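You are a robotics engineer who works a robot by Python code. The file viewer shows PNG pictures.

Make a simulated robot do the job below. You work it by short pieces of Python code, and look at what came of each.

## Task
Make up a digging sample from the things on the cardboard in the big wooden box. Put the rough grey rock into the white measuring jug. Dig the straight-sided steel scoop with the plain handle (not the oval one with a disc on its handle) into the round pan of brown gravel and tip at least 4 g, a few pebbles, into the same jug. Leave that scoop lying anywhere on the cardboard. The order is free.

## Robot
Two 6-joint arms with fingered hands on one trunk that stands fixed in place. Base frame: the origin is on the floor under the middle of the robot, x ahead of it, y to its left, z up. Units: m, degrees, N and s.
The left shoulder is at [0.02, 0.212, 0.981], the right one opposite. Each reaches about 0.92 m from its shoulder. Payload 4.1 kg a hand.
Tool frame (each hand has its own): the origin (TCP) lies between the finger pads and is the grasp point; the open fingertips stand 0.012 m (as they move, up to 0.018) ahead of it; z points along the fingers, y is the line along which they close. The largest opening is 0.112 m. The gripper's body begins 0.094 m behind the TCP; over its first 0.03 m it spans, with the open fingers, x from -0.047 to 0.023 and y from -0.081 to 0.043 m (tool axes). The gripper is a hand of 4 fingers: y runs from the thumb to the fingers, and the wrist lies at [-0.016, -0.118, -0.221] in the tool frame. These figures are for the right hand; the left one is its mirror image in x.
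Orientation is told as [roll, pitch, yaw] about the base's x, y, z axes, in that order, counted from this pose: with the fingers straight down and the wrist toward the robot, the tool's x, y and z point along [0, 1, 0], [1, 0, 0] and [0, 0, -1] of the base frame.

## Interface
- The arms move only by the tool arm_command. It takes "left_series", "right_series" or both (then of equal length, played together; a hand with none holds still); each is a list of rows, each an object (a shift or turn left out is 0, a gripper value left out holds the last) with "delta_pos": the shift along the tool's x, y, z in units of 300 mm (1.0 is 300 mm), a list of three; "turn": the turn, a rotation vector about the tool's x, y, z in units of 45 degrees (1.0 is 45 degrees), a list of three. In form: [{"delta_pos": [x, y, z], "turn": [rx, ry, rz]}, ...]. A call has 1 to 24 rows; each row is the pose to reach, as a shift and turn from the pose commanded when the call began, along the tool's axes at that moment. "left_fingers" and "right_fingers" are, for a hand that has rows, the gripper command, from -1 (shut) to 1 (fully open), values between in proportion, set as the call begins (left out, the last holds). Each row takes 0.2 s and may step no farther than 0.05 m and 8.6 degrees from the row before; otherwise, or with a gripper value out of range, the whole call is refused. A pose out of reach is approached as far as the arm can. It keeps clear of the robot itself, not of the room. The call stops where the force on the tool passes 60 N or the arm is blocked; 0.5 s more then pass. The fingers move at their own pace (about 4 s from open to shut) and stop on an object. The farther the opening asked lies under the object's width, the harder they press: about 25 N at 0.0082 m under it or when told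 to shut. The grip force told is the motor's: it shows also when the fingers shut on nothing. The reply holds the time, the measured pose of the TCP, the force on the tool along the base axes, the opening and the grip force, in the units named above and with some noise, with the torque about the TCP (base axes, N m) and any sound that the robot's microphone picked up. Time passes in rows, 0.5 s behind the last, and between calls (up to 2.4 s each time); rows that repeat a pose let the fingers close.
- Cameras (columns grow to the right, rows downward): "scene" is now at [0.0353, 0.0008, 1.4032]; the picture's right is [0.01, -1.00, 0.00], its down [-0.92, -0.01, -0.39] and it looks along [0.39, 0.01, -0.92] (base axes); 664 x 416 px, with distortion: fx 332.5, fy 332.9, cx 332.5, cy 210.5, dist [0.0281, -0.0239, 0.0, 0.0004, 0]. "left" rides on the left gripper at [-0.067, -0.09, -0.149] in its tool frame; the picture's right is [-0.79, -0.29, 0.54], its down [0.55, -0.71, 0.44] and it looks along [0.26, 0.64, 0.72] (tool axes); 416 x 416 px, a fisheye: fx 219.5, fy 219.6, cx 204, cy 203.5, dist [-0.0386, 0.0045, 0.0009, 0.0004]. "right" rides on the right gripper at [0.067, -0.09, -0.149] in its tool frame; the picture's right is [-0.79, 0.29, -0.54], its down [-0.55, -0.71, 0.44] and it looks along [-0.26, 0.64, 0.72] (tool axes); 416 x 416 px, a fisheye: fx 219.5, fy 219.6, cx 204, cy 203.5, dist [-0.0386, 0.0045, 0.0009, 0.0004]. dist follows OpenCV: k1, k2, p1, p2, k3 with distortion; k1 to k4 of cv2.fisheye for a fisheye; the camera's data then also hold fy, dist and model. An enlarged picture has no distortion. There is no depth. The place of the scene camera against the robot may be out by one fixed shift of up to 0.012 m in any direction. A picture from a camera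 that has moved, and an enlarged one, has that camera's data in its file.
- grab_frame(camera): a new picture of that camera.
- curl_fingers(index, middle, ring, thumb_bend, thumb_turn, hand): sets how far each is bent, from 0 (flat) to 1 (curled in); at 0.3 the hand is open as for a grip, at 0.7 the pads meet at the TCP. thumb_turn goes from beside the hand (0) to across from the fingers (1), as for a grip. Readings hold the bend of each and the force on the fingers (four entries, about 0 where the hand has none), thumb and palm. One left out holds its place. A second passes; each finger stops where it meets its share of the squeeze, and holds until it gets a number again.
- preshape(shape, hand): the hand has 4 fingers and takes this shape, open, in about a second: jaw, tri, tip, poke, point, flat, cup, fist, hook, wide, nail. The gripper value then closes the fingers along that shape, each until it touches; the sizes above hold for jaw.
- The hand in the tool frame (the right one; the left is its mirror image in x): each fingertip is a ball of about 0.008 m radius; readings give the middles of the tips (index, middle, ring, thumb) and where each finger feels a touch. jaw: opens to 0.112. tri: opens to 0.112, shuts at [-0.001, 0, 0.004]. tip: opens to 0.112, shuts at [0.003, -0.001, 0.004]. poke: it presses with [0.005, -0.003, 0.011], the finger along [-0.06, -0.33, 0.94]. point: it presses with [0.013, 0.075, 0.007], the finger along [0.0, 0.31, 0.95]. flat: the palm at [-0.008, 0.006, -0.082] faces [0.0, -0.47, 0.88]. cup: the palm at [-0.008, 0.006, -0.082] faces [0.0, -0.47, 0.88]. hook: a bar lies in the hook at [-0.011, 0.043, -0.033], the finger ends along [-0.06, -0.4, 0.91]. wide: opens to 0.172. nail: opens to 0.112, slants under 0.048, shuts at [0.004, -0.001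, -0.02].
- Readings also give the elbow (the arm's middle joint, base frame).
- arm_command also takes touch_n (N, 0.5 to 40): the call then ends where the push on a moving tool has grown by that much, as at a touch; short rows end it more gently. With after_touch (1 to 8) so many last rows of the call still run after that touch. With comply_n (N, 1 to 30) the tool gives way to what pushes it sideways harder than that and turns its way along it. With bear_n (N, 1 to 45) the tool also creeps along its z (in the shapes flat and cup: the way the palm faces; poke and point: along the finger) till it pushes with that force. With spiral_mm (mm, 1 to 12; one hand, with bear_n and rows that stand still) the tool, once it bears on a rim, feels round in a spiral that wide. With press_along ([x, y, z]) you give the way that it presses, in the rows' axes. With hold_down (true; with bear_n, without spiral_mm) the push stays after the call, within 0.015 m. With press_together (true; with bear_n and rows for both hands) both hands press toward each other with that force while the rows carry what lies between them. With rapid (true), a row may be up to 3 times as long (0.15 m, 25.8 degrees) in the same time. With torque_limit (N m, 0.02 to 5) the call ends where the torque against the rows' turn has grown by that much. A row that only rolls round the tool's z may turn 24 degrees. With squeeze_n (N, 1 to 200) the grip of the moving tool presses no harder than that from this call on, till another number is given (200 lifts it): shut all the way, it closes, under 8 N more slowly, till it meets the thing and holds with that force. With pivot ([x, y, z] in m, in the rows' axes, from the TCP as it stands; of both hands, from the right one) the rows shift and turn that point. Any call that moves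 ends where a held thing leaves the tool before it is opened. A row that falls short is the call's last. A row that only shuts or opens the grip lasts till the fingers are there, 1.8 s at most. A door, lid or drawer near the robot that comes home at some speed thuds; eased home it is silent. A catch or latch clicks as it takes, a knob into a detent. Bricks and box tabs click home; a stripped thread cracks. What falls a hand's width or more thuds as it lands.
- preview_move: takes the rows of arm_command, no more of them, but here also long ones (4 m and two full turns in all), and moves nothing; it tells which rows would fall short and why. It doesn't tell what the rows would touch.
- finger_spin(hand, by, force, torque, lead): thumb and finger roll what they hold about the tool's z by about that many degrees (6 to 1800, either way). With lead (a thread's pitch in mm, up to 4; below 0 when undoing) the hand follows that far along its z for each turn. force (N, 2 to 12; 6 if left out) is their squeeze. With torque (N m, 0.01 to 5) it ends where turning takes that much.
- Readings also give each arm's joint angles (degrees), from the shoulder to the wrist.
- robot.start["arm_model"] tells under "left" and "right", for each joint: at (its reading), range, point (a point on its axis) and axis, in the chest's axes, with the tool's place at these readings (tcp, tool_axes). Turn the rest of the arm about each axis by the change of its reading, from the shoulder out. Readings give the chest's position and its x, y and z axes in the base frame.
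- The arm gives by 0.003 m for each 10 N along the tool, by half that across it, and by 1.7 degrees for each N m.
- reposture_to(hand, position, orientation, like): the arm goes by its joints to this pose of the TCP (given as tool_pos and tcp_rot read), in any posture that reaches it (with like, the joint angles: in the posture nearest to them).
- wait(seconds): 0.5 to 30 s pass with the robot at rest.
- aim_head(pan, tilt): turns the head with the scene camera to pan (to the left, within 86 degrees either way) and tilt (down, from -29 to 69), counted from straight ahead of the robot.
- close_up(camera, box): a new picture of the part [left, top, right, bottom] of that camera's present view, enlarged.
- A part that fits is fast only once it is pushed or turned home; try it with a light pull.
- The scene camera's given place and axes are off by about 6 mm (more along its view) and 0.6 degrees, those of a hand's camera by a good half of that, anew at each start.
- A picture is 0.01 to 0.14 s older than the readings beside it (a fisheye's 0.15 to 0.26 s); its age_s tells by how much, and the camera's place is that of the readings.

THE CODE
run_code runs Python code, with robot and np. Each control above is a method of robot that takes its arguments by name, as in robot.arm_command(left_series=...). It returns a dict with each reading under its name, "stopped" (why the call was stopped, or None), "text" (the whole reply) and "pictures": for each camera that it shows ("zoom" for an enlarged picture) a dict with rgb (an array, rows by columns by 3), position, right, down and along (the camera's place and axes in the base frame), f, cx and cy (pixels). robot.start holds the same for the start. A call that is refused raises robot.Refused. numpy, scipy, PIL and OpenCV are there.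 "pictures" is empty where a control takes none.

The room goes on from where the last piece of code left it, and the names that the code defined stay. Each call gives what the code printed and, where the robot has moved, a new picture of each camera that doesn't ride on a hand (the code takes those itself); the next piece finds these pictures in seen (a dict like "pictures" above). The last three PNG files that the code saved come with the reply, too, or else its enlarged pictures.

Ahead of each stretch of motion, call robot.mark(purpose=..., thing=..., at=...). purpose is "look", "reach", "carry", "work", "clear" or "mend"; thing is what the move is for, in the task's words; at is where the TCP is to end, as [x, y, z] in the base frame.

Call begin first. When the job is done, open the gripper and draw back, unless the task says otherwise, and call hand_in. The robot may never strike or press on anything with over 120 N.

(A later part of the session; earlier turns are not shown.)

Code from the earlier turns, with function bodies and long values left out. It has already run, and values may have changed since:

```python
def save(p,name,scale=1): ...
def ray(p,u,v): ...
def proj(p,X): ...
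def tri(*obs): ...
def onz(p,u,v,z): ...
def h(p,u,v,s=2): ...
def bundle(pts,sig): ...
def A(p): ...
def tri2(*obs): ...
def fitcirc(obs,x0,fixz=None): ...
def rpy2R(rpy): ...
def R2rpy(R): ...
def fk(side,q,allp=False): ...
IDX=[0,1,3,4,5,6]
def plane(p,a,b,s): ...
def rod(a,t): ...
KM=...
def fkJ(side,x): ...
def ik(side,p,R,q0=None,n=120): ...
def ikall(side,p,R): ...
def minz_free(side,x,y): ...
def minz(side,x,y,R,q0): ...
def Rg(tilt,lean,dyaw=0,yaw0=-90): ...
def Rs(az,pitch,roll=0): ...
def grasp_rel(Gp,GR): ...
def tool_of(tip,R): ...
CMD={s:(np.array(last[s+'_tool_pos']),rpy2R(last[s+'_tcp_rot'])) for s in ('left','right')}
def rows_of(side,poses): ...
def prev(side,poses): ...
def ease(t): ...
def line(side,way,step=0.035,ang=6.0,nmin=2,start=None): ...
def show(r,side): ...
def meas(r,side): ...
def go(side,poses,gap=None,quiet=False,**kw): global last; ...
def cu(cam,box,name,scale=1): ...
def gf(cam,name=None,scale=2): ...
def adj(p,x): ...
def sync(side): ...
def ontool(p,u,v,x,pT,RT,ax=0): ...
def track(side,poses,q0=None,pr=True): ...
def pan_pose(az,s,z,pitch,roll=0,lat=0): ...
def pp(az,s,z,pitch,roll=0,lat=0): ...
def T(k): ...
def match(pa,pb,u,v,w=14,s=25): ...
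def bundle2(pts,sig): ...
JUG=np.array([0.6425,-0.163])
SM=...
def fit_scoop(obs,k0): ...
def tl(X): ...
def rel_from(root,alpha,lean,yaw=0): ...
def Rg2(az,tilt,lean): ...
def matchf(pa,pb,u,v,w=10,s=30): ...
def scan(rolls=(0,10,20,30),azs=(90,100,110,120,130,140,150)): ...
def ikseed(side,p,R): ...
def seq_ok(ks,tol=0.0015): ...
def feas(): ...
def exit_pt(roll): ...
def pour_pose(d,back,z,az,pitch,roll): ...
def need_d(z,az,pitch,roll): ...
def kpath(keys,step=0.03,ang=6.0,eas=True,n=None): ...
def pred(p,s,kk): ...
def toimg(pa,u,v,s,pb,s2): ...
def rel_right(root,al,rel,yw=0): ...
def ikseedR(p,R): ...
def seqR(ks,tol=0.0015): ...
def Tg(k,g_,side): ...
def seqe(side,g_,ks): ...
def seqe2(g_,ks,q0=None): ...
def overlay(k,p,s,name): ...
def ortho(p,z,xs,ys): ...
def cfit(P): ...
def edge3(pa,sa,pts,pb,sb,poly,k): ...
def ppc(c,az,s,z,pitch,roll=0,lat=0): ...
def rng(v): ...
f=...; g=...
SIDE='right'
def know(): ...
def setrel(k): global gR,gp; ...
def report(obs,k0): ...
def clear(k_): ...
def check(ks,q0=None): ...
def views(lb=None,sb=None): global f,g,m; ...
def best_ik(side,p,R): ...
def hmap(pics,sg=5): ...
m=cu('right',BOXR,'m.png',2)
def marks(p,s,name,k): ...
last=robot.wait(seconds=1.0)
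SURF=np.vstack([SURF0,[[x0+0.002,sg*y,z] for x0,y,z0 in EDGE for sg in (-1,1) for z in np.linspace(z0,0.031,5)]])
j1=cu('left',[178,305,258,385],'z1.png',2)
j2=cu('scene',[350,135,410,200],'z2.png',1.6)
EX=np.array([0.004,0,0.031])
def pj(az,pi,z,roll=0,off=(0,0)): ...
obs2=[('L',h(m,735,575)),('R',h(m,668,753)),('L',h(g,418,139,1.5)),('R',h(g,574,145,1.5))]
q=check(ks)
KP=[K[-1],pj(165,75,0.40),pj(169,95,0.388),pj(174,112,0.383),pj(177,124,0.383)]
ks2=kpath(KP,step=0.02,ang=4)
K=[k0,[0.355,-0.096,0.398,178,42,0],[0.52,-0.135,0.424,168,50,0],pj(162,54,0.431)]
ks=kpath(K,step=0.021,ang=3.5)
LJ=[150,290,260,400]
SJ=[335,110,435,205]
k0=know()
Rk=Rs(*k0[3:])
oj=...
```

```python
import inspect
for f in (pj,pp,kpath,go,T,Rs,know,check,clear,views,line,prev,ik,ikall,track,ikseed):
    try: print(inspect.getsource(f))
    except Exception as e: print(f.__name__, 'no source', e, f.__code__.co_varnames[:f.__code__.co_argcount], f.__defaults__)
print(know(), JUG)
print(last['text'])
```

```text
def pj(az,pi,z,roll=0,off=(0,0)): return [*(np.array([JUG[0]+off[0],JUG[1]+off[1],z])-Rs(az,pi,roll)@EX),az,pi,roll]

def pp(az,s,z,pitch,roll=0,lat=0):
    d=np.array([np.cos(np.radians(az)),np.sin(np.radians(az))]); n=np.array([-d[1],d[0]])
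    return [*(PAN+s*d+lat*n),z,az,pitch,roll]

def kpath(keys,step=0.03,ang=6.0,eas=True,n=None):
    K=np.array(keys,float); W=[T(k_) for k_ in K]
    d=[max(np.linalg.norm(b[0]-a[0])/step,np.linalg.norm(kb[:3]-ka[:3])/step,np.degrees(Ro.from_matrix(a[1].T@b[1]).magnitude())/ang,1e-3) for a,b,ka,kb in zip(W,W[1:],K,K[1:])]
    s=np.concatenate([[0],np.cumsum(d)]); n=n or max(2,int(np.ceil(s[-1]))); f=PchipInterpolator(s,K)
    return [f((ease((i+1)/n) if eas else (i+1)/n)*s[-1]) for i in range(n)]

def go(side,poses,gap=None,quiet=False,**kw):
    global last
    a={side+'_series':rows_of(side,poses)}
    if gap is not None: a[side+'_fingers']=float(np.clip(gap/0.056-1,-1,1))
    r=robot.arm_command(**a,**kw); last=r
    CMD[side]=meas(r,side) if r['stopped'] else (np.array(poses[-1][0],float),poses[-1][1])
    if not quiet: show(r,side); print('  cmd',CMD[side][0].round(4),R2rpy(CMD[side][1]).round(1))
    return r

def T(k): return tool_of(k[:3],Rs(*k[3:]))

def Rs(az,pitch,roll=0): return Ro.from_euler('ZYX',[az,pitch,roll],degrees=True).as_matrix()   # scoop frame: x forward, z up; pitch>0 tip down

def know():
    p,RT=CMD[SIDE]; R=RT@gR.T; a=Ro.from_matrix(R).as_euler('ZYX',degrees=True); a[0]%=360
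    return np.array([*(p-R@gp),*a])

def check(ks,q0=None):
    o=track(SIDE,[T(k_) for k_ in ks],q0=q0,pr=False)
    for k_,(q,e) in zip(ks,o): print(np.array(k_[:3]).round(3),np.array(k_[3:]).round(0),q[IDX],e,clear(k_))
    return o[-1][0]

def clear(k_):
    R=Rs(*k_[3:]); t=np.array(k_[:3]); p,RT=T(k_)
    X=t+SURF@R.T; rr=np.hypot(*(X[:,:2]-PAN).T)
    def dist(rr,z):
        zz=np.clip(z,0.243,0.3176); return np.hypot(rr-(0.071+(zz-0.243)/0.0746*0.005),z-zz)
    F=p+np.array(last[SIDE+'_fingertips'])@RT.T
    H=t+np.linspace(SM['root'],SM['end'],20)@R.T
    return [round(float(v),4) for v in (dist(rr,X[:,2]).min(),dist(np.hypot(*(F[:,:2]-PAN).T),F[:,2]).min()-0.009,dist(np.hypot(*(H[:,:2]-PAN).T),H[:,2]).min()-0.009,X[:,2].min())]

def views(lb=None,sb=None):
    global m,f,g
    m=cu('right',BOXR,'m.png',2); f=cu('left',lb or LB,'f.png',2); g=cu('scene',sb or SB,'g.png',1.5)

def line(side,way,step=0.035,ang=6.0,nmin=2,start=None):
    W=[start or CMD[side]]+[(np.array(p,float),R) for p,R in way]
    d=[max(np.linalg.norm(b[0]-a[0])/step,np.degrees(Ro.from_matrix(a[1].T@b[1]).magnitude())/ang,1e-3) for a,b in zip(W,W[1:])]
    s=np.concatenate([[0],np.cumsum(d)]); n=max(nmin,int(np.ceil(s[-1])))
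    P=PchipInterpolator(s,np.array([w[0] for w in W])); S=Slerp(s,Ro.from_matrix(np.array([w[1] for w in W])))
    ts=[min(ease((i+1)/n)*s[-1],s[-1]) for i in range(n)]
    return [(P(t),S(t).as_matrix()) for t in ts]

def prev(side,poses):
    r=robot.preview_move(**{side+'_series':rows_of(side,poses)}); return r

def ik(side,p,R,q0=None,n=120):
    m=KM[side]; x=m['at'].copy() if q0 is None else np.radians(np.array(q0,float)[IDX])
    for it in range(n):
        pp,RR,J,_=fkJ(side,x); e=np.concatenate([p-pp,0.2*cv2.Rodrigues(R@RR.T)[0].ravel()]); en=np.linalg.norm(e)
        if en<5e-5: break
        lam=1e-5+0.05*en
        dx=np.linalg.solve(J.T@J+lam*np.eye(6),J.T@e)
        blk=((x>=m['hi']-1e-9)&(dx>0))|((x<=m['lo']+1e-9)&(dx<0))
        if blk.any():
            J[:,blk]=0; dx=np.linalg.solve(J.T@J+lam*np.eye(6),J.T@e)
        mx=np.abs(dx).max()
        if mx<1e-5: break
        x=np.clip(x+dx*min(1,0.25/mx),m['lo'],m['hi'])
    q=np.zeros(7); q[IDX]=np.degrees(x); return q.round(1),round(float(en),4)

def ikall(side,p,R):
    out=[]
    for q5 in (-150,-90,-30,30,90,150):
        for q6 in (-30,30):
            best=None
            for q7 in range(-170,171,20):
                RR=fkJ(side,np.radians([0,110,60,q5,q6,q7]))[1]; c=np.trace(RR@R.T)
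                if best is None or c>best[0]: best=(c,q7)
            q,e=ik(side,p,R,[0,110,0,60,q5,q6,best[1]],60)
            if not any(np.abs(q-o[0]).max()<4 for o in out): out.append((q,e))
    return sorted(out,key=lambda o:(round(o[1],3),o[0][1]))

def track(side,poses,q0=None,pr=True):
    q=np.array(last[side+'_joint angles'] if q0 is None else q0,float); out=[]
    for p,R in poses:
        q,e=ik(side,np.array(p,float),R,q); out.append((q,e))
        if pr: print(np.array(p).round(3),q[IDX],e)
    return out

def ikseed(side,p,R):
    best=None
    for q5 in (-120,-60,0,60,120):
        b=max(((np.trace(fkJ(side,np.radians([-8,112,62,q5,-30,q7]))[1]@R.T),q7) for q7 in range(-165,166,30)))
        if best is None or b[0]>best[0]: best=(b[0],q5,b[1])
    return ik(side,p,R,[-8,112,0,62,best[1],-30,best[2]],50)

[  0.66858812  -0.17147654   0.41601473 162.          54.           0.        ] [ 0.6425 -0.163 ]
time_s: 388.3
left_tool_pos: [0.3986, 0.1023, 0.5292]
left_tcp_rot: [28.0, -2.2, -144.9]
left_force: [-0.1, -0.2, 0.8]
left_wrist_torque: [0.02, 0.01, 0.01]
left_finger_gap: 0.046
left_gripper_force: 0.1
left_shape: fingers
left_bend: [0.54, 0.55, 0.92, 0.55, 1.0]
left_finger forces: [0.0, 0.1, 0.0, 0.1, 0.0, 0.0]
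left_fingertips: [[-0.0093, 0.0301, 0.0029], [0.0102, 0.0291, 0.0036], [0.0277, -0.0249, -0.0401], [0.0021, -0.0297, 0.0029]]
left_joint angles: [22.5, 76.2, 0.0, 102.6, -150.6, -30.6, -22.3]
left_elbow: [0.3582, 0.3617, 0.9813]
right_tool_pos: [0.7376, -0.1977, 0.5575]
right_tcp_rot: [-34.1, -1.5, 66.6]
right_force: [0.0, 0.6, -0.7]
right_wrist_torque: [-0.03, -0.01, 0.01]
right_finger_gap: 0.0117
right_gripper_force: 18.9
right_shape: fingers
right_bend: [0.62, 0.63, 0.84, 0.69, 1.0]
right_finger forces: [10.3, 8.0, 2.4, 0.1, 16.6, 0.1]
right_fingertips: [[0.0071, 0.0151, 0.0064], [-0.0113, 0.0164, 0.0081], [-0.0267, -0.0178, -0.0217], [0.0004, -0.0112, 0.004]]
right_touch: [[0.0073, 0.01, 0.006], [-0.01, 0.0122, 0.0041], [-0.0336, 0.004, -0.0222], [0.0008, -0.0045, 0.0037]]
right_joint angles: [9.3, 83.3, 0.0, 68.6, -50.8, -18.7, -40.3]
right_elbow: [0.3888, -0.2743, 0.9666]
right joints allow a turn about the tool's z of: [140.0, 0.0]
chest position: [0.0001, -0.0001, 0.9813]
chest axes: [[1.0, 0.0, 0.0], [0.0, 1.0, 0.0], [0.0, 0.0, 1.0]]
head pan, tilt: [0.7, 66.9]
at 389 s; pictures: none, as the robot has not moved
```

```python
views(LJ,SJ)
KP=[know(),pj(165,75,0.405),pj(169,95,0.393),pj(174,112,0.388),pj(177,124,0.388)]
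ks=kpath(KP,step=0.02,ang=4)
print(len(ks)); print(EX, SM)
o=track(SIDE,[T(k_) for k_ in ks],pr=False)
JC=np.array([0.640,-0.1625])
for k_,(q,e) in zip(ks,o):
    R=Rs(*k_[3:]); X=k_[:3]+SURF@R.T; rr=np.hypot(*(X[:,:2]-JC).T)
    d=np.hypot(rr-0.058,np.maximum(X[:,2]-0.389,0)).min()
    print(np.array(k_).round(3),q[IDX],e,round(d,4),T(k_)[0].round(3))
print(prev(SIDE,[T(k_) for k_ in ks])['text'])
```

```text
18
[0.004 0.    0.031] {'L': array([-0.13 , -0.035,  0.031]), 'R': array([-0.13 ,  0.035,  0.031]), 'tip': array([0.   , 0.   , 0.006]), 'root': array([-0.131,  0.   ,  0.017]), 'end': array([-0.209,  0.   ,  0.025])}
[  0.669  -0.171   0.414 162.27   56.298   0.   ] [  8.7  82.9  71.1 -42.6 -21.5 -49.6] 0.0 0.0363 [ 0.732 -0.197  0.557]
[  0.67   -0.171   0.411 162.632  59.178   0.   ] [  8.2  82.4  74.  -36.  -25.4 -57.8] 0.0 0.0338 [ 0.726 -0.194  0.558]
[  0.671  -0.171   0.408 163.088  62.567   0.   ] [  8.   82.2  77.4 -31.  -30.5 -65.1] 0.0 0.0313 [ 0.719 -0.191  0.558]
[  0.672  -0.171   0.405 163.638  66.389   0.   ] [  8.   82.3  80.9 -27.6 -36.6 -71.4] 0.0 0.0289 [ 0.71  -0.188  0.558]
[  0.672  -0.171   0.402 164.279  70.567   0.   ] [  8.2  82.7  84.5 -25.7 -43.4 -76.9] 0.0 0.0271 [ 0.7   -0.184  0.558]
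[  0.672  -0.171   0.401 165.005  75.029   0.   ] [  8.6  83.5  88.  -24.9 -50.8 -81.8] 0.0 0.0263 [ 0.688 -0.18   0.559]
[  0.672  -0.171   0.4   165.817  79.704   0.   ] [  9.2  84.7  91.1 -25.3 -58.4 -86.4] 0.0 0.0261 [ 0.676 -0.177  0.559]
[  0.672  -0.17    0.4   166.724  84.519   0.   ] [ 10.2  86.5  93.5 -26.6 -65.7 -90.9] 0.0 0.0259 [ 0.663 -0.173  0.559]
[  0.672  -0.17    0.4   167.726  89.388   0.   ] [ 11.6  88.7  95.  -29.  -72.6 -95.3] 0.0 0.0256 [ 0.65  -0.17   0.557]
[  0.672  -0.169   0.4   168.817  94.229   0.   ] [ 13.4  91.2  95.6 -32.4 -78.6 -99.5] 0.0 0.0255 [ 0.637 -0.167  0.555]
[  0.672  -0.168   0.4   170.052  98.953   0.   ] [  15.6   93.9   95.4  -36.7  -83.7 -103.7] 0.0 0.0256 [ 0.624 -0.165  0.551]
[  0.672  -0.167   0.401 171.435 103.496   0.   ] [  18.2   96.5   94.5  -41.8  -87.6 -107.7] 0.0 0.0264 [ 0.612 -0.163  0.548]
[  0.671  -0.167   0.402 172.788 107.821   0.   ] [  21.    99.1   92.9  -47.3  -90.5 -111.2] 0.0 0.0275 [ 0.6   -0.163  0.544]
[  0.67   -0.166   0.403 173.969 111.884   0.   ] [  23.7  101.7   90.6  -52.7  -92.6 -114.2] 0.0 0.0286 [ 0.589 -0.162  0.54 ]
[  0.669  -0.165   0.405 174.951 115.615   0.   ] [  26.3  104.3   87.8  -57.7  -94.2 -116.4] 0.0 0.0297 [ 0.579 -0.162  0.536]
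[  0.668  -0.165   0.406 175.786 118.929   0.   ] [  28.6  106.7   84.7  -62.1  -95.3 -118. ] 0.0 0.0296 [ 0.571 -0.163  0.532]
[  0.667  -0.165   0.407 176.47  121.749   0.   ] [  30.5  108.8   81.6  -65.9  -96.1 -119. ] 0.0 0.0291 [ 0.564 -0.163  0.529]
[  0.666  -0.164   0.409 177.    124.      0.   ] [  31.9  110.6   78.8  -68.8  -96.8 -119.4] 0.0 0.0287 [ 0.559 -0.163  0.526]
every row is in reach
right fingertips at the last pose, as now bent (base frame): [[0.568, -0.148, 0.523], [0.566, -0.149, 0.54], [0.531, -0.181, 0.545], [0.563, -0.174, 0.525]]
at 393 s; pictures: scene, m.png, f.png, g.png
```

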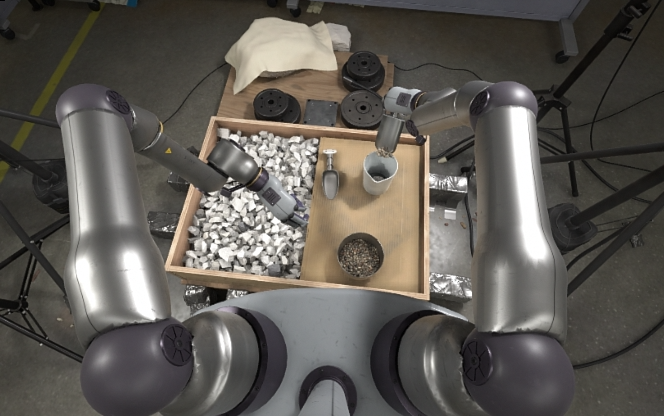

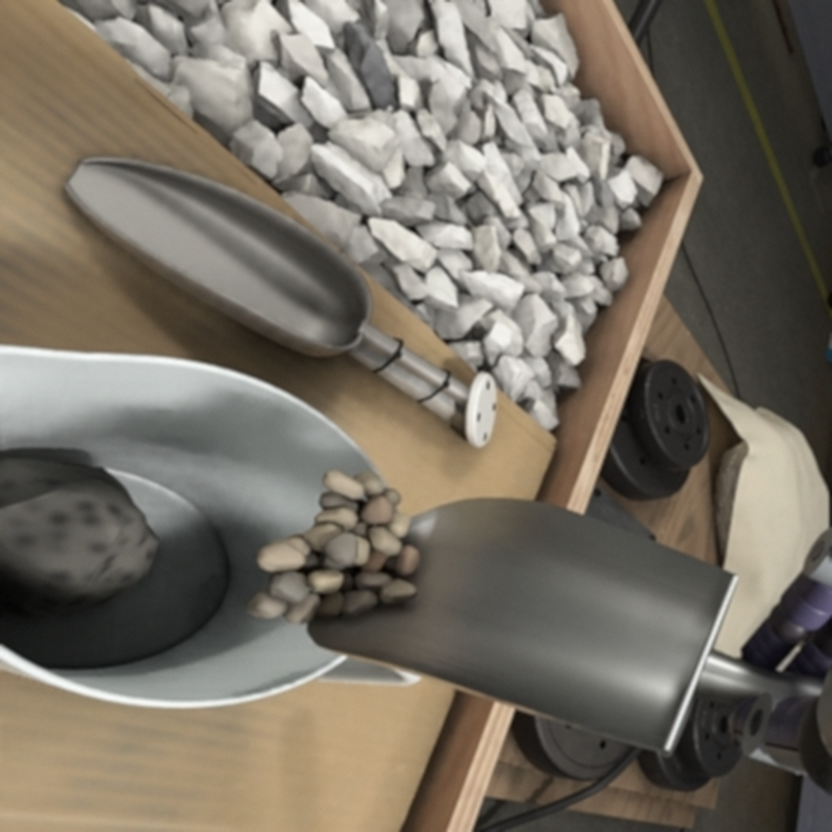

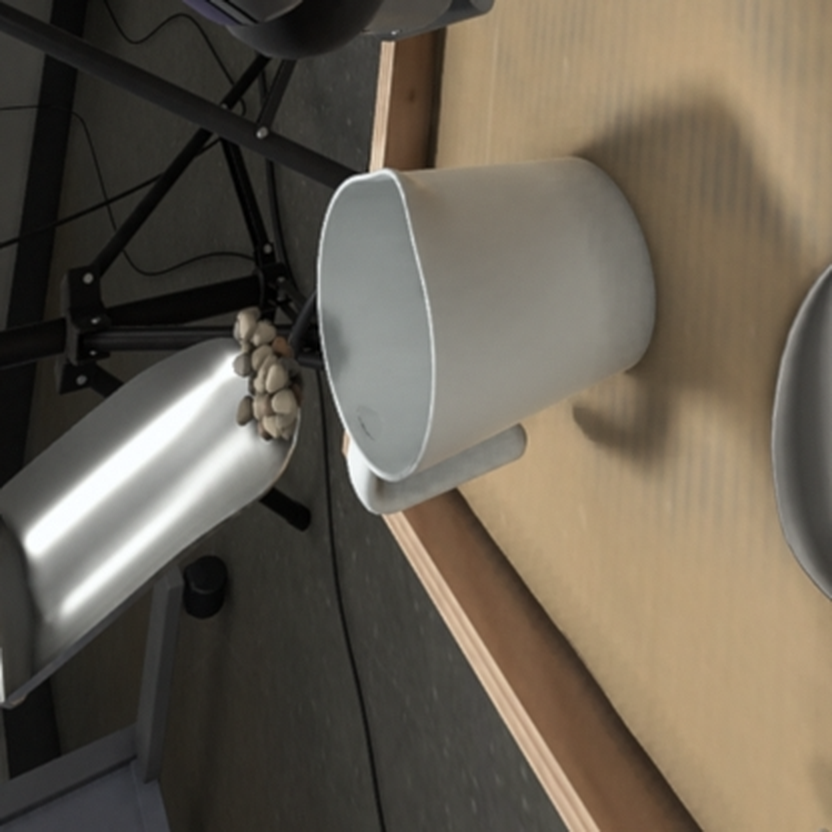

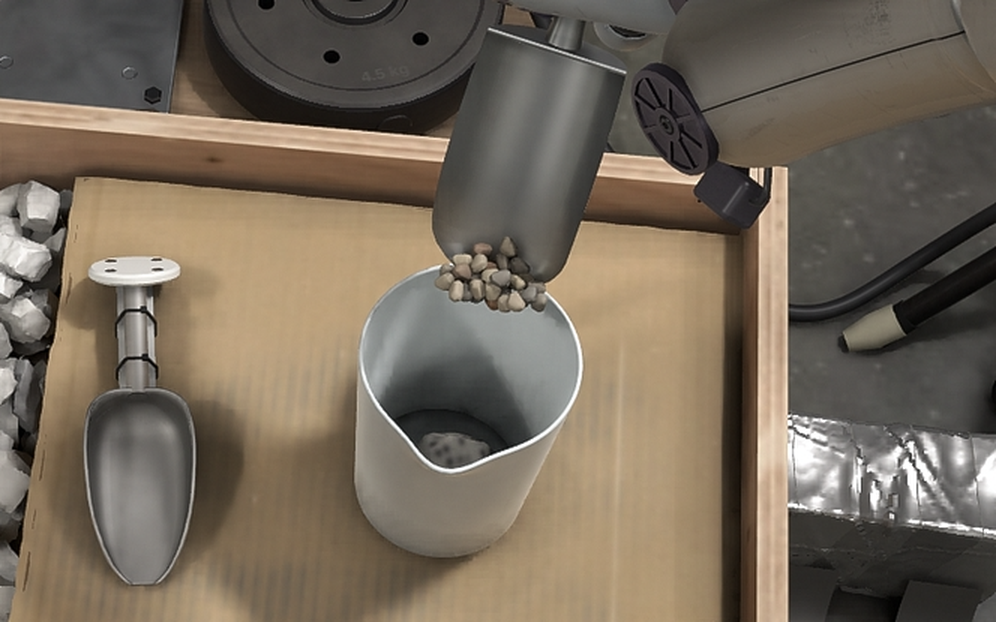

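```python
KP=[know(),pj(165,75,0.402),pj(169,95,0.388),pj(174,112,0.382),pj(177,124,0.382)]
ks=kpath(KP,step=0.02,ang=3.6)
print(len(ks))
robot.mark(purpose="work",thing="tip the gravel from the scoop into the white measuring jug",at=[float(v) for v in T(ks[-1])[0]])
r=go(SIDE,[T(k_) for k_ in ks])
print(r['text'])
views(LJ,SJ)
```

```text
20
t 397.6 stopped None
  right_tool_pos [0.5592, -0.1613, 0.5206]
  right_tcp_rot [-104.2, -5.3, 86.6]
  right_force [0.0, 0.0, -1.6]
  right_wrist_torque [0.0, 0.02, -0.03]
  right_finger_gap 0.0118
  right_gripper_force 17.5
  right_shape fingers
  right_bend [0.63, 0.63, 0.84, 0.68, 1.0]
  right_finger forces [10.0, 7.6, 0.5, 0.0, 16.6, 0.1]
  right_fingertips [[0.0071, 0.0151, 0.0064], [-0.0109, 0.0144, 0.0071], [-0.0262, -0.0177, -0.0223], [0.0011, -0.0112, 0.0027]]
  right_touch [[0.0072, 0.0102, 0.0059], [-0.0104, 0.0115, 0.0029], [-0.0321, 0.0042, -0.0224], [0.0013, -0.0049, 0.0025]]
  right_joint angles [32.1, 111.4, 0.0, 77.3, -68.8, -96.3, -119.1]
  right joints allow a turn about the tool's z of [10.0, -60.0]
  cmd [ 0.5585 -0.1635  0.5197] [-104.3   -5.7   86.6]
time_s: 397.6
left_tool_pos: [0.3986, 0.1023, 0.5292]
left_tcp_rot: [28.0, -2.2, -144.9]
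left_force: [0.2, 0.3, 1.0]
left_wrist_torque: [-0.04, -0.05, -0.02]
left_finger_gap: 0.046
left_gripper_force: 0.0
left_shape: fingers
left_bend: [0.54, 0.55, 0.92, 0.55, 1.0]
left_finger forces: [0.0, 0.0, 0.1, 0.0, 0.0, 0.0]
left_fingertips: [[-0.0093, 0.0301, 0.0029], [0.0102, 0.0291, 0.0036], [0.0277, -0.0249, -0.0401], [0.0021, -0.0297, 0.0029]]
left_joint angles: [22.5, 76.2, 0.0, 102.6, -150.6, -30.6, -22.3]
left_elbow: [0.3625, 0.3656, 0.9814]
right_tool_pos: [0.5592, -0.1613, 0.5206]
right_tcp_rot: [-104.2, -5.3, 86.6]
right_force: [0.0, 0.0, -1.6]
right_wrist_torque: [0.0, 0.02, -0.03]
right_finger_gap: 0.0118
right_gripper_force: 17.5
right_shape: fingers
right_bend: [0.63, 0.63, 0.84, 0.68, 1.0]
right_finger forces: [10.0, 7.6, 0.5, 0.0, 16.6, 0.1]
right_fingertips: [[0.0071, 0.0151, 0.0064], [-0.0109, 0.0144, 0.0071], [-0.0262, -0.0177, -0.0223], [0.0011, -0.0112, 0.0027]]
right_touch: [[0.0072, 0.0102, 0.0059], [-0.0104, 0.0115, 0.0029], [-0.0321, 0.0042, -0.0224], [0.0013, -0.0049, 0.0025]]
right_joint angles: [32.1, 111.4, 0.0, 77.3, -68.8, -96.3, -119.1]
right_elbow: [0.3045, -0.3196, 0.7585]
right joints allow a turn about the tool's z of: [10.0, -60.0]
chest position: [0.0001, -0.0001, 0.9813]
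chest axes: [[1.0, 0.0, 0.0], [0.0, 1.0, 0.0], [0.0, 0.0, 1.0]]
head pan, tilt: [0.7, 66.9]
at 398 s; pictures: scene, m.png, f.png, g.png
```

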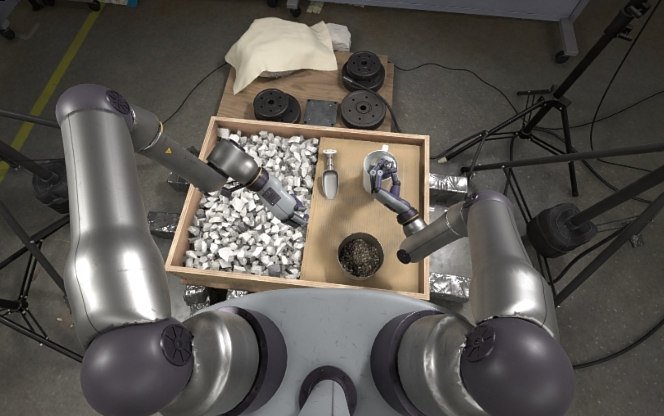

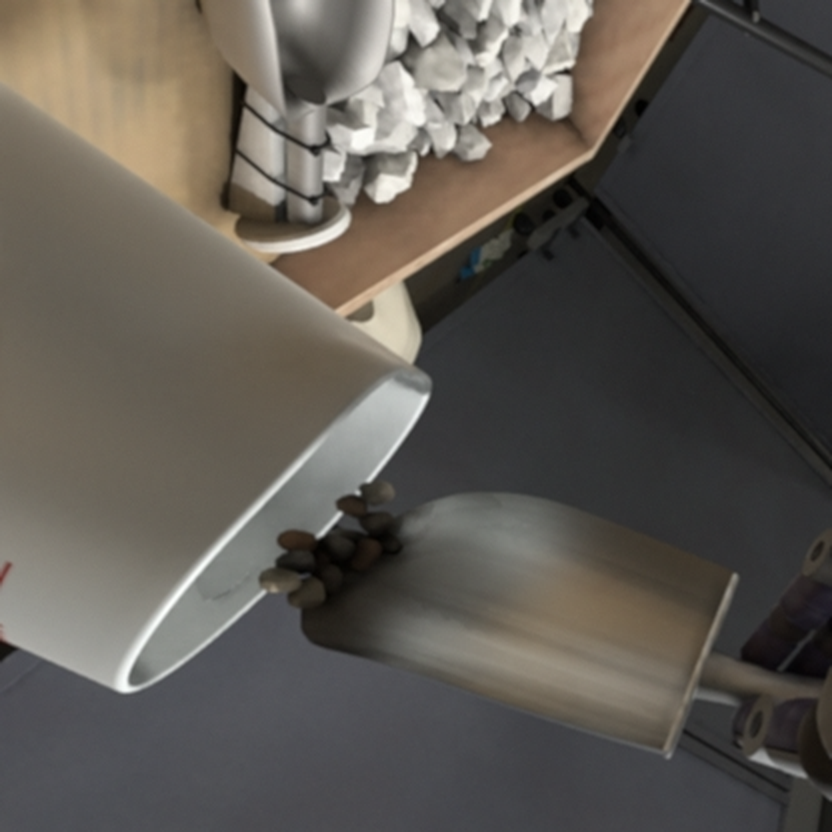

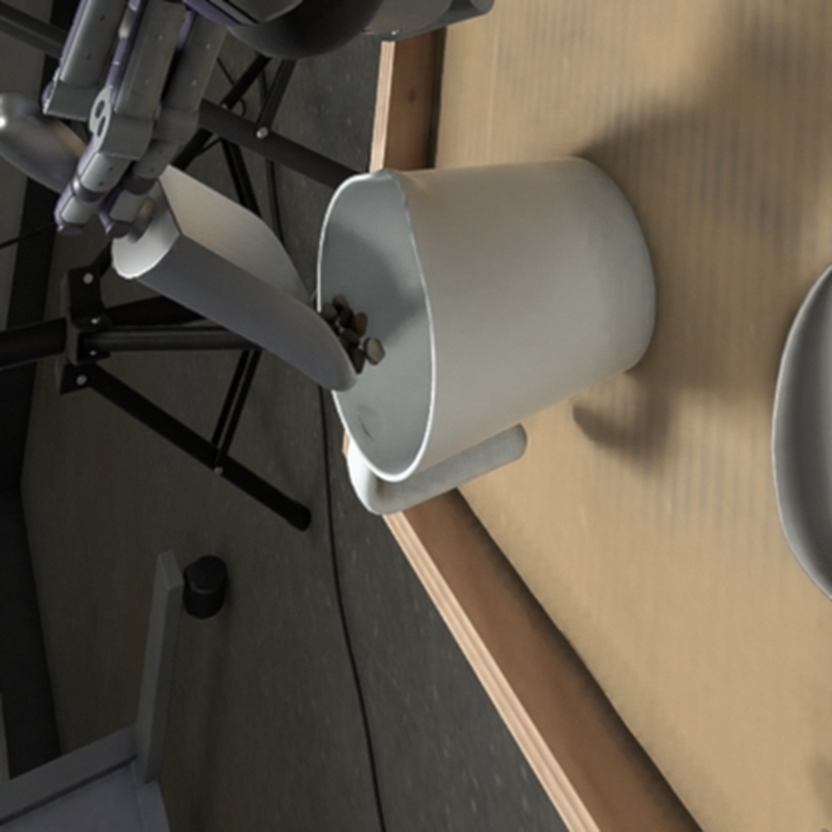

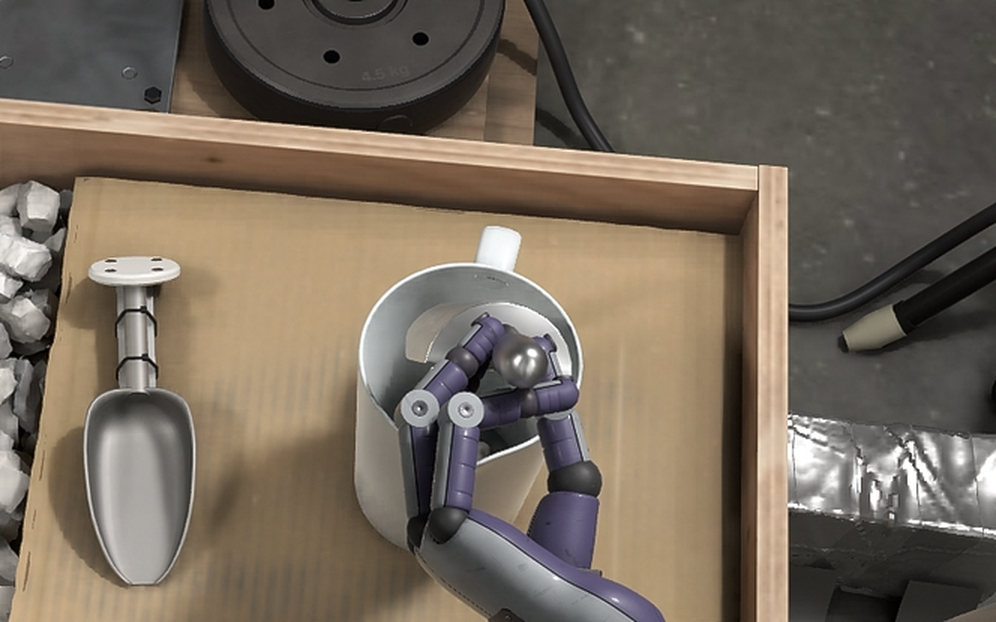

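```python
views(LJ,SJ)
print(np.degrees(KM['right']['lo']).round(0),np.degrees(KM['right']['hi']).round(0))
q0=last['right_joint angles']
for pi_ in (130,135,140,145):
  for z in (0.382,0.395,0.41):
    for az in (165,177,190,200):
      for roll in (0,):
        k_=pj(az,pi_,z,roll); p,R=T(k_); q,e=ik(SIDE,p,R,q0)
        w=p+R@np.array([-0.016,-0.118,-0.221]); c=p+R@np.array([0.067,-0.09,-0.149])
        print(pi_,z,az,roll,q[IDX],e,'wrist',w.round(3),'cam',c.round(3))
p,R=CMD[SIDE]; print(p+R@np.array([-0.016,-0.118,-0.221]),p+R@np.array([0.067,-0.09,-0.149]))
```

```text
[-129.  -84.    2. -164. -115. -172.] [129. 118. 147. 164. 115. 172.]
130 0.382 165 0 [  24.4  118.    74.7  -54.2 -106.4 -126.6] 0.0105 wrist [ 0.313 -0.195  0.437] cam [ 0.414 -0.188  0.387]
130 0.382 177 0 [  35.   117.7   67.   -74.1  -98.9 -119. ] 0.0 wrist [ 0.327 -0.263  0.437] cam [ 0.424 -0.235  0.387]
130 0.382 190 0 [  41.9  117.9   53.8  -91.5  -94.7 -102.9] 0.0 wrist [ 0.357 -0.332  0.437] cam [ 0.446 -0.282  0.387]
130 0.382 200 0 [  44.3  118.    43.1 -101.6  -94.7  -89.6] 0.0101 wrist [ 0.391 -0.379  0.437] cam [ 0.47  -0.315  0.387]
130 0.395 165 0 [  23.4  118.    74.9  -53.6 -108.3 -127. ] 0.0029 wrist [ 0.313 -0.195  0.45 ] cam [ 0.414 -0.188  0.4  ]
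130 0.395 177 0 [  34.4  115.    72.1  -73.9  -99.7 -121.3] 0.0 wrist [ 0.327 -0.263  0.45 ] cam [ 0.424 -0.235  0.4  ]
130 0.395 190 0 [  41.4  114.4   60.5  -91.3  -94.6 -106.1] 0.0 wrist [ 0.357 -0.332  0.45 ] cam [ 0.446 -0.282  0.4  ]
130 0.395 200 0 [  43.9  118.    42.1 -101.7  -96.3  -88.8] 0.003 wrist [ 0.391 -0.379  0.45 ] cam [ 0.47  -0.315  0.4  ]
130 0.41 165 0 [  22.5  116.2   78.3  -53.2 -110.1 -128.4] 0.0 wrist [ 0.313 -0.195  0.465] cam [ 0.414 -0.188  0.415]
130 0.41 177 0 [  33.7  112.2   77.3  -73.6 -100.4 -123.6] 0.0 wrist [ 0.327 -0.263  0.465] cam [ 0.424 -0.235  0.415]
130 0.41 190 0 [  40.9  110.9   67.   -91.   -94.5 -109.1] 0.0 wrist [ 0.357 -0.332  0.465] cam [ 0.446 -0.282  0.415]
130 0.41 200 0 [  43.5  114.4   48.9 -101.8  -96.1  -92. ] 0.0 wrist [ 0.391 -0.379  0.465] cam [ 0.47  -0.315  0.415]
135 0.382 165 0 [  27.3  118.    75.6  -59.6 -105.8 -130.8] 0.0263 wrist [ 0.309 -0.195  0.41 ] cam [ 0.415 -0.188  0.369]
135 0.382 177 0 [  37.1  118.    67.4  -77.8  -99.  -122.2] 0.0151 wrist [ 0.323 -0.263  0.41 ] cam [ 0.425 -0.235  0.369]
135 0.382 190 0 [  43.5  118.    55.   -93.7  -95.5 -106.7] 0.0151 wrist [ 0.354 -0.332  0.41 ] cam [ 0.447 -0.282  0.369]
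135 0.382 200 0 [  45.8  118.    45.1 -102.8  -95.7  -94. ] 0.0246 wrist [ 0.387 -0.38   0.41 ] cam [ 0.47  -0.314  0.369]
135 0.395 165 0 [  26.4  118.    75.7  -59.1 -107.7 -131.2] 0.0186 wrist [ 0.309 -0.195  0.423] cam [ 0.415 -0.188  0.382]
135 0.395 177 0 [  36.5  118.    67.3  -77.8 -100.7 -122.5] 0.0073 wrist [ 0.323 -0.263  0.423] cam [ 0.425 -0.235  0.382]
135 0.395 190 0 [  43.1  118.    54.5  -93.7  -97.1 -106.5] 0.0074 wrist [ 0.354 -0.332  0.423] cam [ 0.447 -0.282  0.382]
135 0.395 200 0 [  45.4  118.    44.2 -102.8  -97.3  -93.4] 0.0173 wrist [ 0.387 -0.38   0.423] cam [ 0.47  -0.314  0.382]
135 0.41 165 0 [  25.2  118.    75.9  -58.5 -109.9 -131.7] 0.0098 wrist [ 0.309 -0.195  0.438] cam [ 0.415 -0.188  0.397]
135 0.41 177 0 [  35.8  117.4   68.4  -77.7 -102.4 -123.4] 0.0 wrist [ 0.323 -0.263  0.438] cam [ 0.425 -0.235  0.397]
135 0.41 190 0 [  42.5  117.3   55.3  -93.8  -98.6 -106.9] 0.0 wrist [ 0.354 -0.332  0.438] cam [ 0.447 -0.282  0.397]
135 0.41 200 0 [  44.9  118.    43.2 -102.8  -99.2  -92.7] 0.009 wrist [ 0.387 -0.38   0.438] cam [ 0.47  -0.314  0.397]
140 0.382 165 0 [  30.3  118.    75.9  -64.9 -104.5 -134.6] 0.0425 wrist [ 0.308 -0.194  0.382] cam [ 0.416 -0.189  0.35 ]
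140 0.382 177 0 [  39.3  118.    67.8  -81.6  -98.5 -125.3] 0.0315 wrist [ 0.322 -0.263  0.382] cam [ 0.427 -0.235  0.35 ]
140 0.382 190 0 [  45.2  118.    56.1  -95.9  -96.  -110.1] 0.0312 wrist [ 0.352 -0.333  0.382] cam [ 0.448 -0.282  0.35 ]
140 0.382 200 0 [  47.3  118.    46.7 -104.2  -96.5  -97.9] 0.0401 wrist [ 0.386 -0.381  0.382] cam [ 0.472 -0.314  0.35 ]
140 0.395 165 0 [  29.4  118.    76.1  -64.6 -106.4 -135.2] 0.0348 wrist [ 0.308 -0.194  0.395] cam [ 0.416 -0.189  0.363]
140 0.395 177 0 [  38.7  118.    67.8  -81.5 -100.2 -125.7] 0.0237 wrist [ 0.322 -0.263  0.395] cam [ 0.427 -0.235  0.363]
140 0.395 190 0 [  44.7  118.    55.7  -96.   -97.6 -110. ] 0.0235 wrist [ 0.352 -0.333  0.395] cam [ 0.448 -0.282  0.363]
140 0.395 200 0 [  46.9  118.    45.9 -104.2  -98.1  -97.5] 0.0327 wrist [ 0.386 -0.381  0.395] cam [ 0.472 -0.314  0.363]
140 0.41 165 0 [  28.3  118.    76.3  -64.1 -108.7 -135.7] 0.0258 wrist [ 0.308 -0.194  0.41 ] cam [ 0.416 -0.189  0.378]
140 0.41 177 0 [  38.   118.    67.7  -81.5 -102.2 -126.1] 0.0146 wrist [ 0.322 -0.263  0.41 ] cam [ 0.427 -0.235  0.378]
140 0.41 190 0 [  44.1  118.    55.1  -96.   -99.4 -109.9] 0.0146 wrist [ 0.352 -0.333  0.41 ] cam [ 0.448 -0.282  0.378]
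140 0.41 200 0 [  46.3  118.    45.1 -104.1 -100.   -96.9] 0.0242 wrist [ 0.386 -0.381  0.41 ] cam [ 0.472 -0.314  0.378]
145 0.382 165 0 [  33.2  118.    75.9  -70.  -102.8 -138.2] 0.0589 wrist [ 0.309 -0.195  0.355] cam [ 0.42  -0.19   0.332]
145 0.382 177 0 [  41.5  118.    67.9  -85.3  -97.8 -128.2] 0.0484 wrist [ 0.323 -0.263  0.355] cam [ 0.43  -0.235  0.332]
145 0.382 190 0 [  46.8  118.    56.8  -98.3  -96.1 -113.3] 0.0481 wrist [ 0.354 -0.333  0.355] cam [ 0.452 -0.281  0.332]
145 0.382 200 0 [  48.8  118.    47.9 -105.8  -97.  -101.4] 0.0566 wrist [ 0.387 -0.38   0.355] cam [ 0.475 -0.312  0.332]
145 0.395 165 0 [  32.3  118.    76.1  -69.8 -104.7 -138.7] 0.0512 wrist [ 0.309 -0.195  0.368] cam [ 0.42  -0.19   0.345]
145 0.395 177 0 [  40.9  118.    67.9  -85.2  -99.5 -128.5] 0.0406 wrist [ 0.323 -0.263  0.368] cam [ 0.43  -0.235  0.345]
145 0.395 190 0 [  46.3  118.    56.5  -98.4  -97.7 -113.2] 0.0404 wrist [ 0.354 -0.333  0.368] cam [ 0.452 -0.281  0.345]
145 0.395 200 0 [  48.3  118.    47.3 -105.7  -98.7 -101.1] 0.0491 wrist [ 0.387 -0.38   0.368] cam [ 0.475 -0.312  0.345]
145 0.41 165 0 [  31.3  118.    76.3  -69.4 -106.9 -139.3] 0.0422 wrist [ 0.309 -0.195  0.383] cam [ 0.42 -0.19  0.36]
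145 0.41 177 0 [  40.1  118.    67.9  -85.2 -101.4 -128.9] 0.0315 wrist [ 0.323 -0.263  0.383] cam [ 0.43  -0.235  0.36 ]
145 0.41 190 0 [  45.7  118.    56.   -98.4  -99.6 -113.2] 0.0315 wrist [ 0.354 -0.333  0.383] cam [ 0.452 -0.281  0.36 ]
145 0.41 200 0 [  47.7  118.    46.5 -105.7 -100.6 -100.7] 0.0405 wrist [ 0.387 -0.38   0.383] cam [ 0.475 -0.312  0.36 ]
[ 0.33397895 -0.26375306  0.46919939] [ 0.42608485 -0.23509871  0.40959711]
at 402 s; pictures: m.png, f.png, g.png
```

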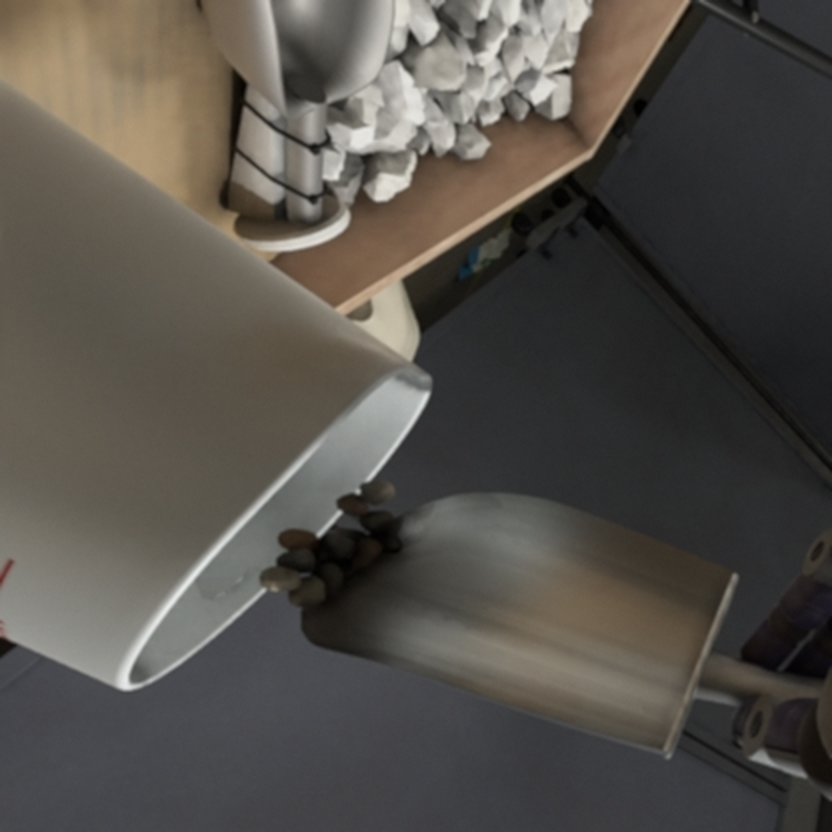

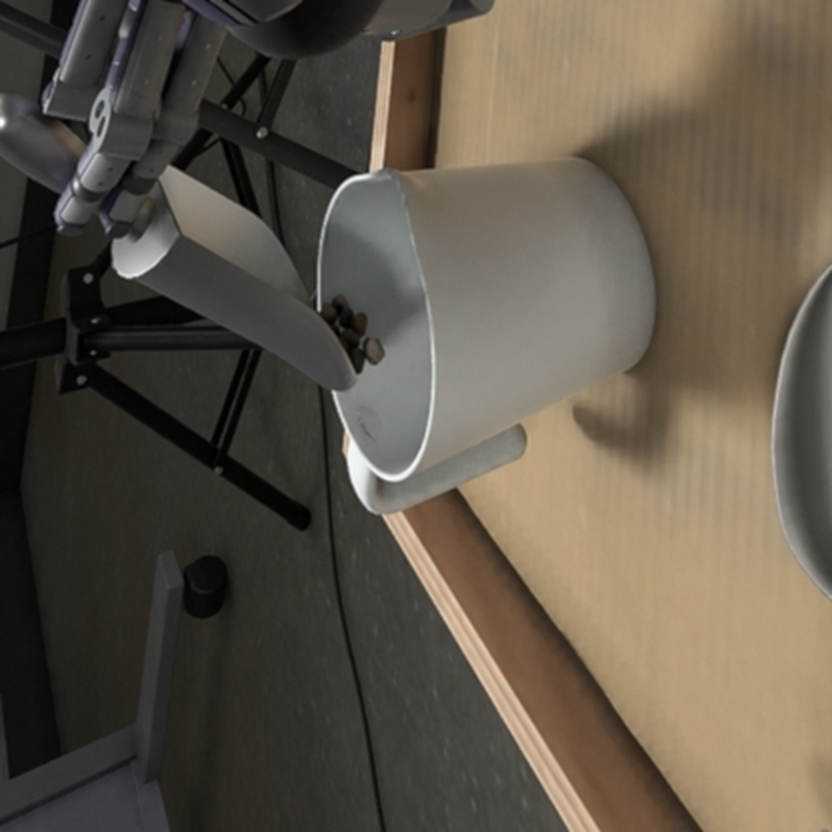

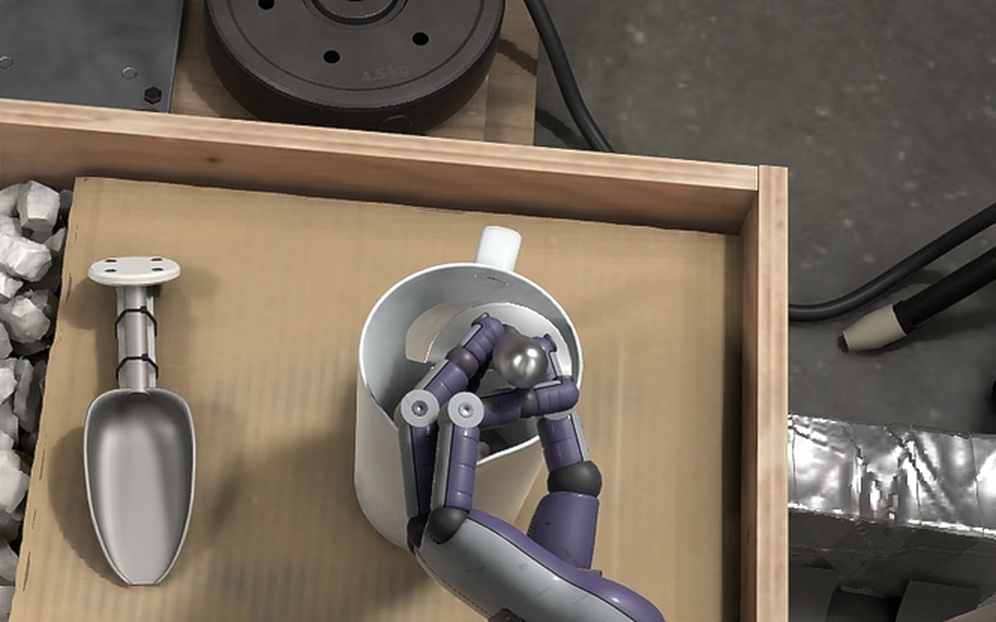

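```python
KP=[know(),pj(180,130,0.392,off=(0.002,0)),pj(182,136,0.415,off=(0.004,0))]
ks=kpath(KP,step=0.02,ang=2.5)
P=[T(k_) for k_ in ks]
t=prev(SIDE,P)['text']; print(len(ks),t)
if t.startswith('every row'):
    robot.mark(purpose="work",thing="tip the gravel from the scoop into the white measuring jug",at=[float(v) for v in P[-1][0]])
    r=go(SIDE,P)
    views(LJ,SJ)
```

```text
6 every row is in reach
right fingertips at the last pose, as now bent (base frame): [[0.545, -0.156, 0.531], [0.538, -0.158, 0.547], [0.507, -0.192, 0.546], [0.541, -0.182, 0.532]]
Traceback (most recent call last):
  File "code173", line 7, in <module>
    r=go(SIDE,P)
  File "code15", line 22, in go
    r=robot.arm_command(**a,**kw); last=r
Refused: row 1 steps farther than a row can; nothing moved
at 404 s; pictures: scene
```

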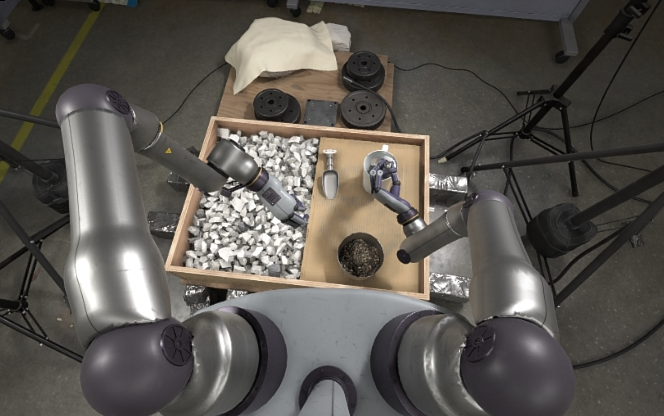

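```python
print(know())
KP=[pj(177,124,0.382),pj(180,130,0.392,off=(0.002,0)),pj(182,136,0.415,off=(0.004,0))]
print(T(KP[0])[0],CMD[SIDE][0])
ks=kpath(KP,step=0.02,ang=2.5)
P=[T(k_) for k_ in ks]
t=prev(SIDE,P)['text']; print(len(ks),t)
if t.startswith('every row'):
    robot.mark(purpose="work",thing="tip the gravel from the scoop into the white measuring jug",at=[float(v) for v in P[-1][0]])
    r=go(SIDE,P); KNOW=np.array(KP[-1])
    views(LJ,SJ)
```

```text
[  0.66593124  -0.16422798   0.40265113 357.          56.         180.        ]
[ 0.55850847 -0.16346863  0.51970213] [ 0.55850847 -0.16346863  0.51970213]
6 every row is in reach
right fingertips at the last pose, as now bent (base frame): [[0.545, -0.156, 0.531], [0.538, -0.158, 0.547], [0.507, -0.192, 0.546], [0.541, -0.182, 0.532]]
t 408.4 stopped None
  right_tool_pos [0.537, -0.1713, 0.5324]
  right_tcp_rot [-116.1, -5.7, 92.8]
  right_force [-1.0, 0.0, -1.3]
  right_wrist_torque [0.0, 0.03, 0.0]
  right_finger_gap 0.0118
  right_gripper_force 17.3
  right_shape fingers
  right_bend [0.63, 0.63, 0.84, 0.68, 1.0]
  right_finger forces [10.2, 7.5, 0.5, 0.1, 16.7, 0.0]
  right_fingertips [[0.0071, 0.0151, 0.0064], [-0.0109, 0.0144, 0.0071], [-0.0262, -0.0177, -0.0223], [0.0011, -0.0112, 0.0027]]
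  right_touch [[0.0069, 0.0096, 0.0065], [-0.0106, 0.0108, 0.0031], [-0.0317, 0.0036, -0.0225], [0.0011, -0.0052, 0.0026]]
  right_joint angles [38.6, 116.7, 0.0, 64.5, -84.4, -100.5, -118.2]
  right joints allow a turn about the tool's z of [0.0, -40.0]
  cmd [ 0.5361 -0.1717  0.5323] [-116.3   -5.7   92.8]
at 409 s; pictures: scene, m.png, f.png, g.png
```

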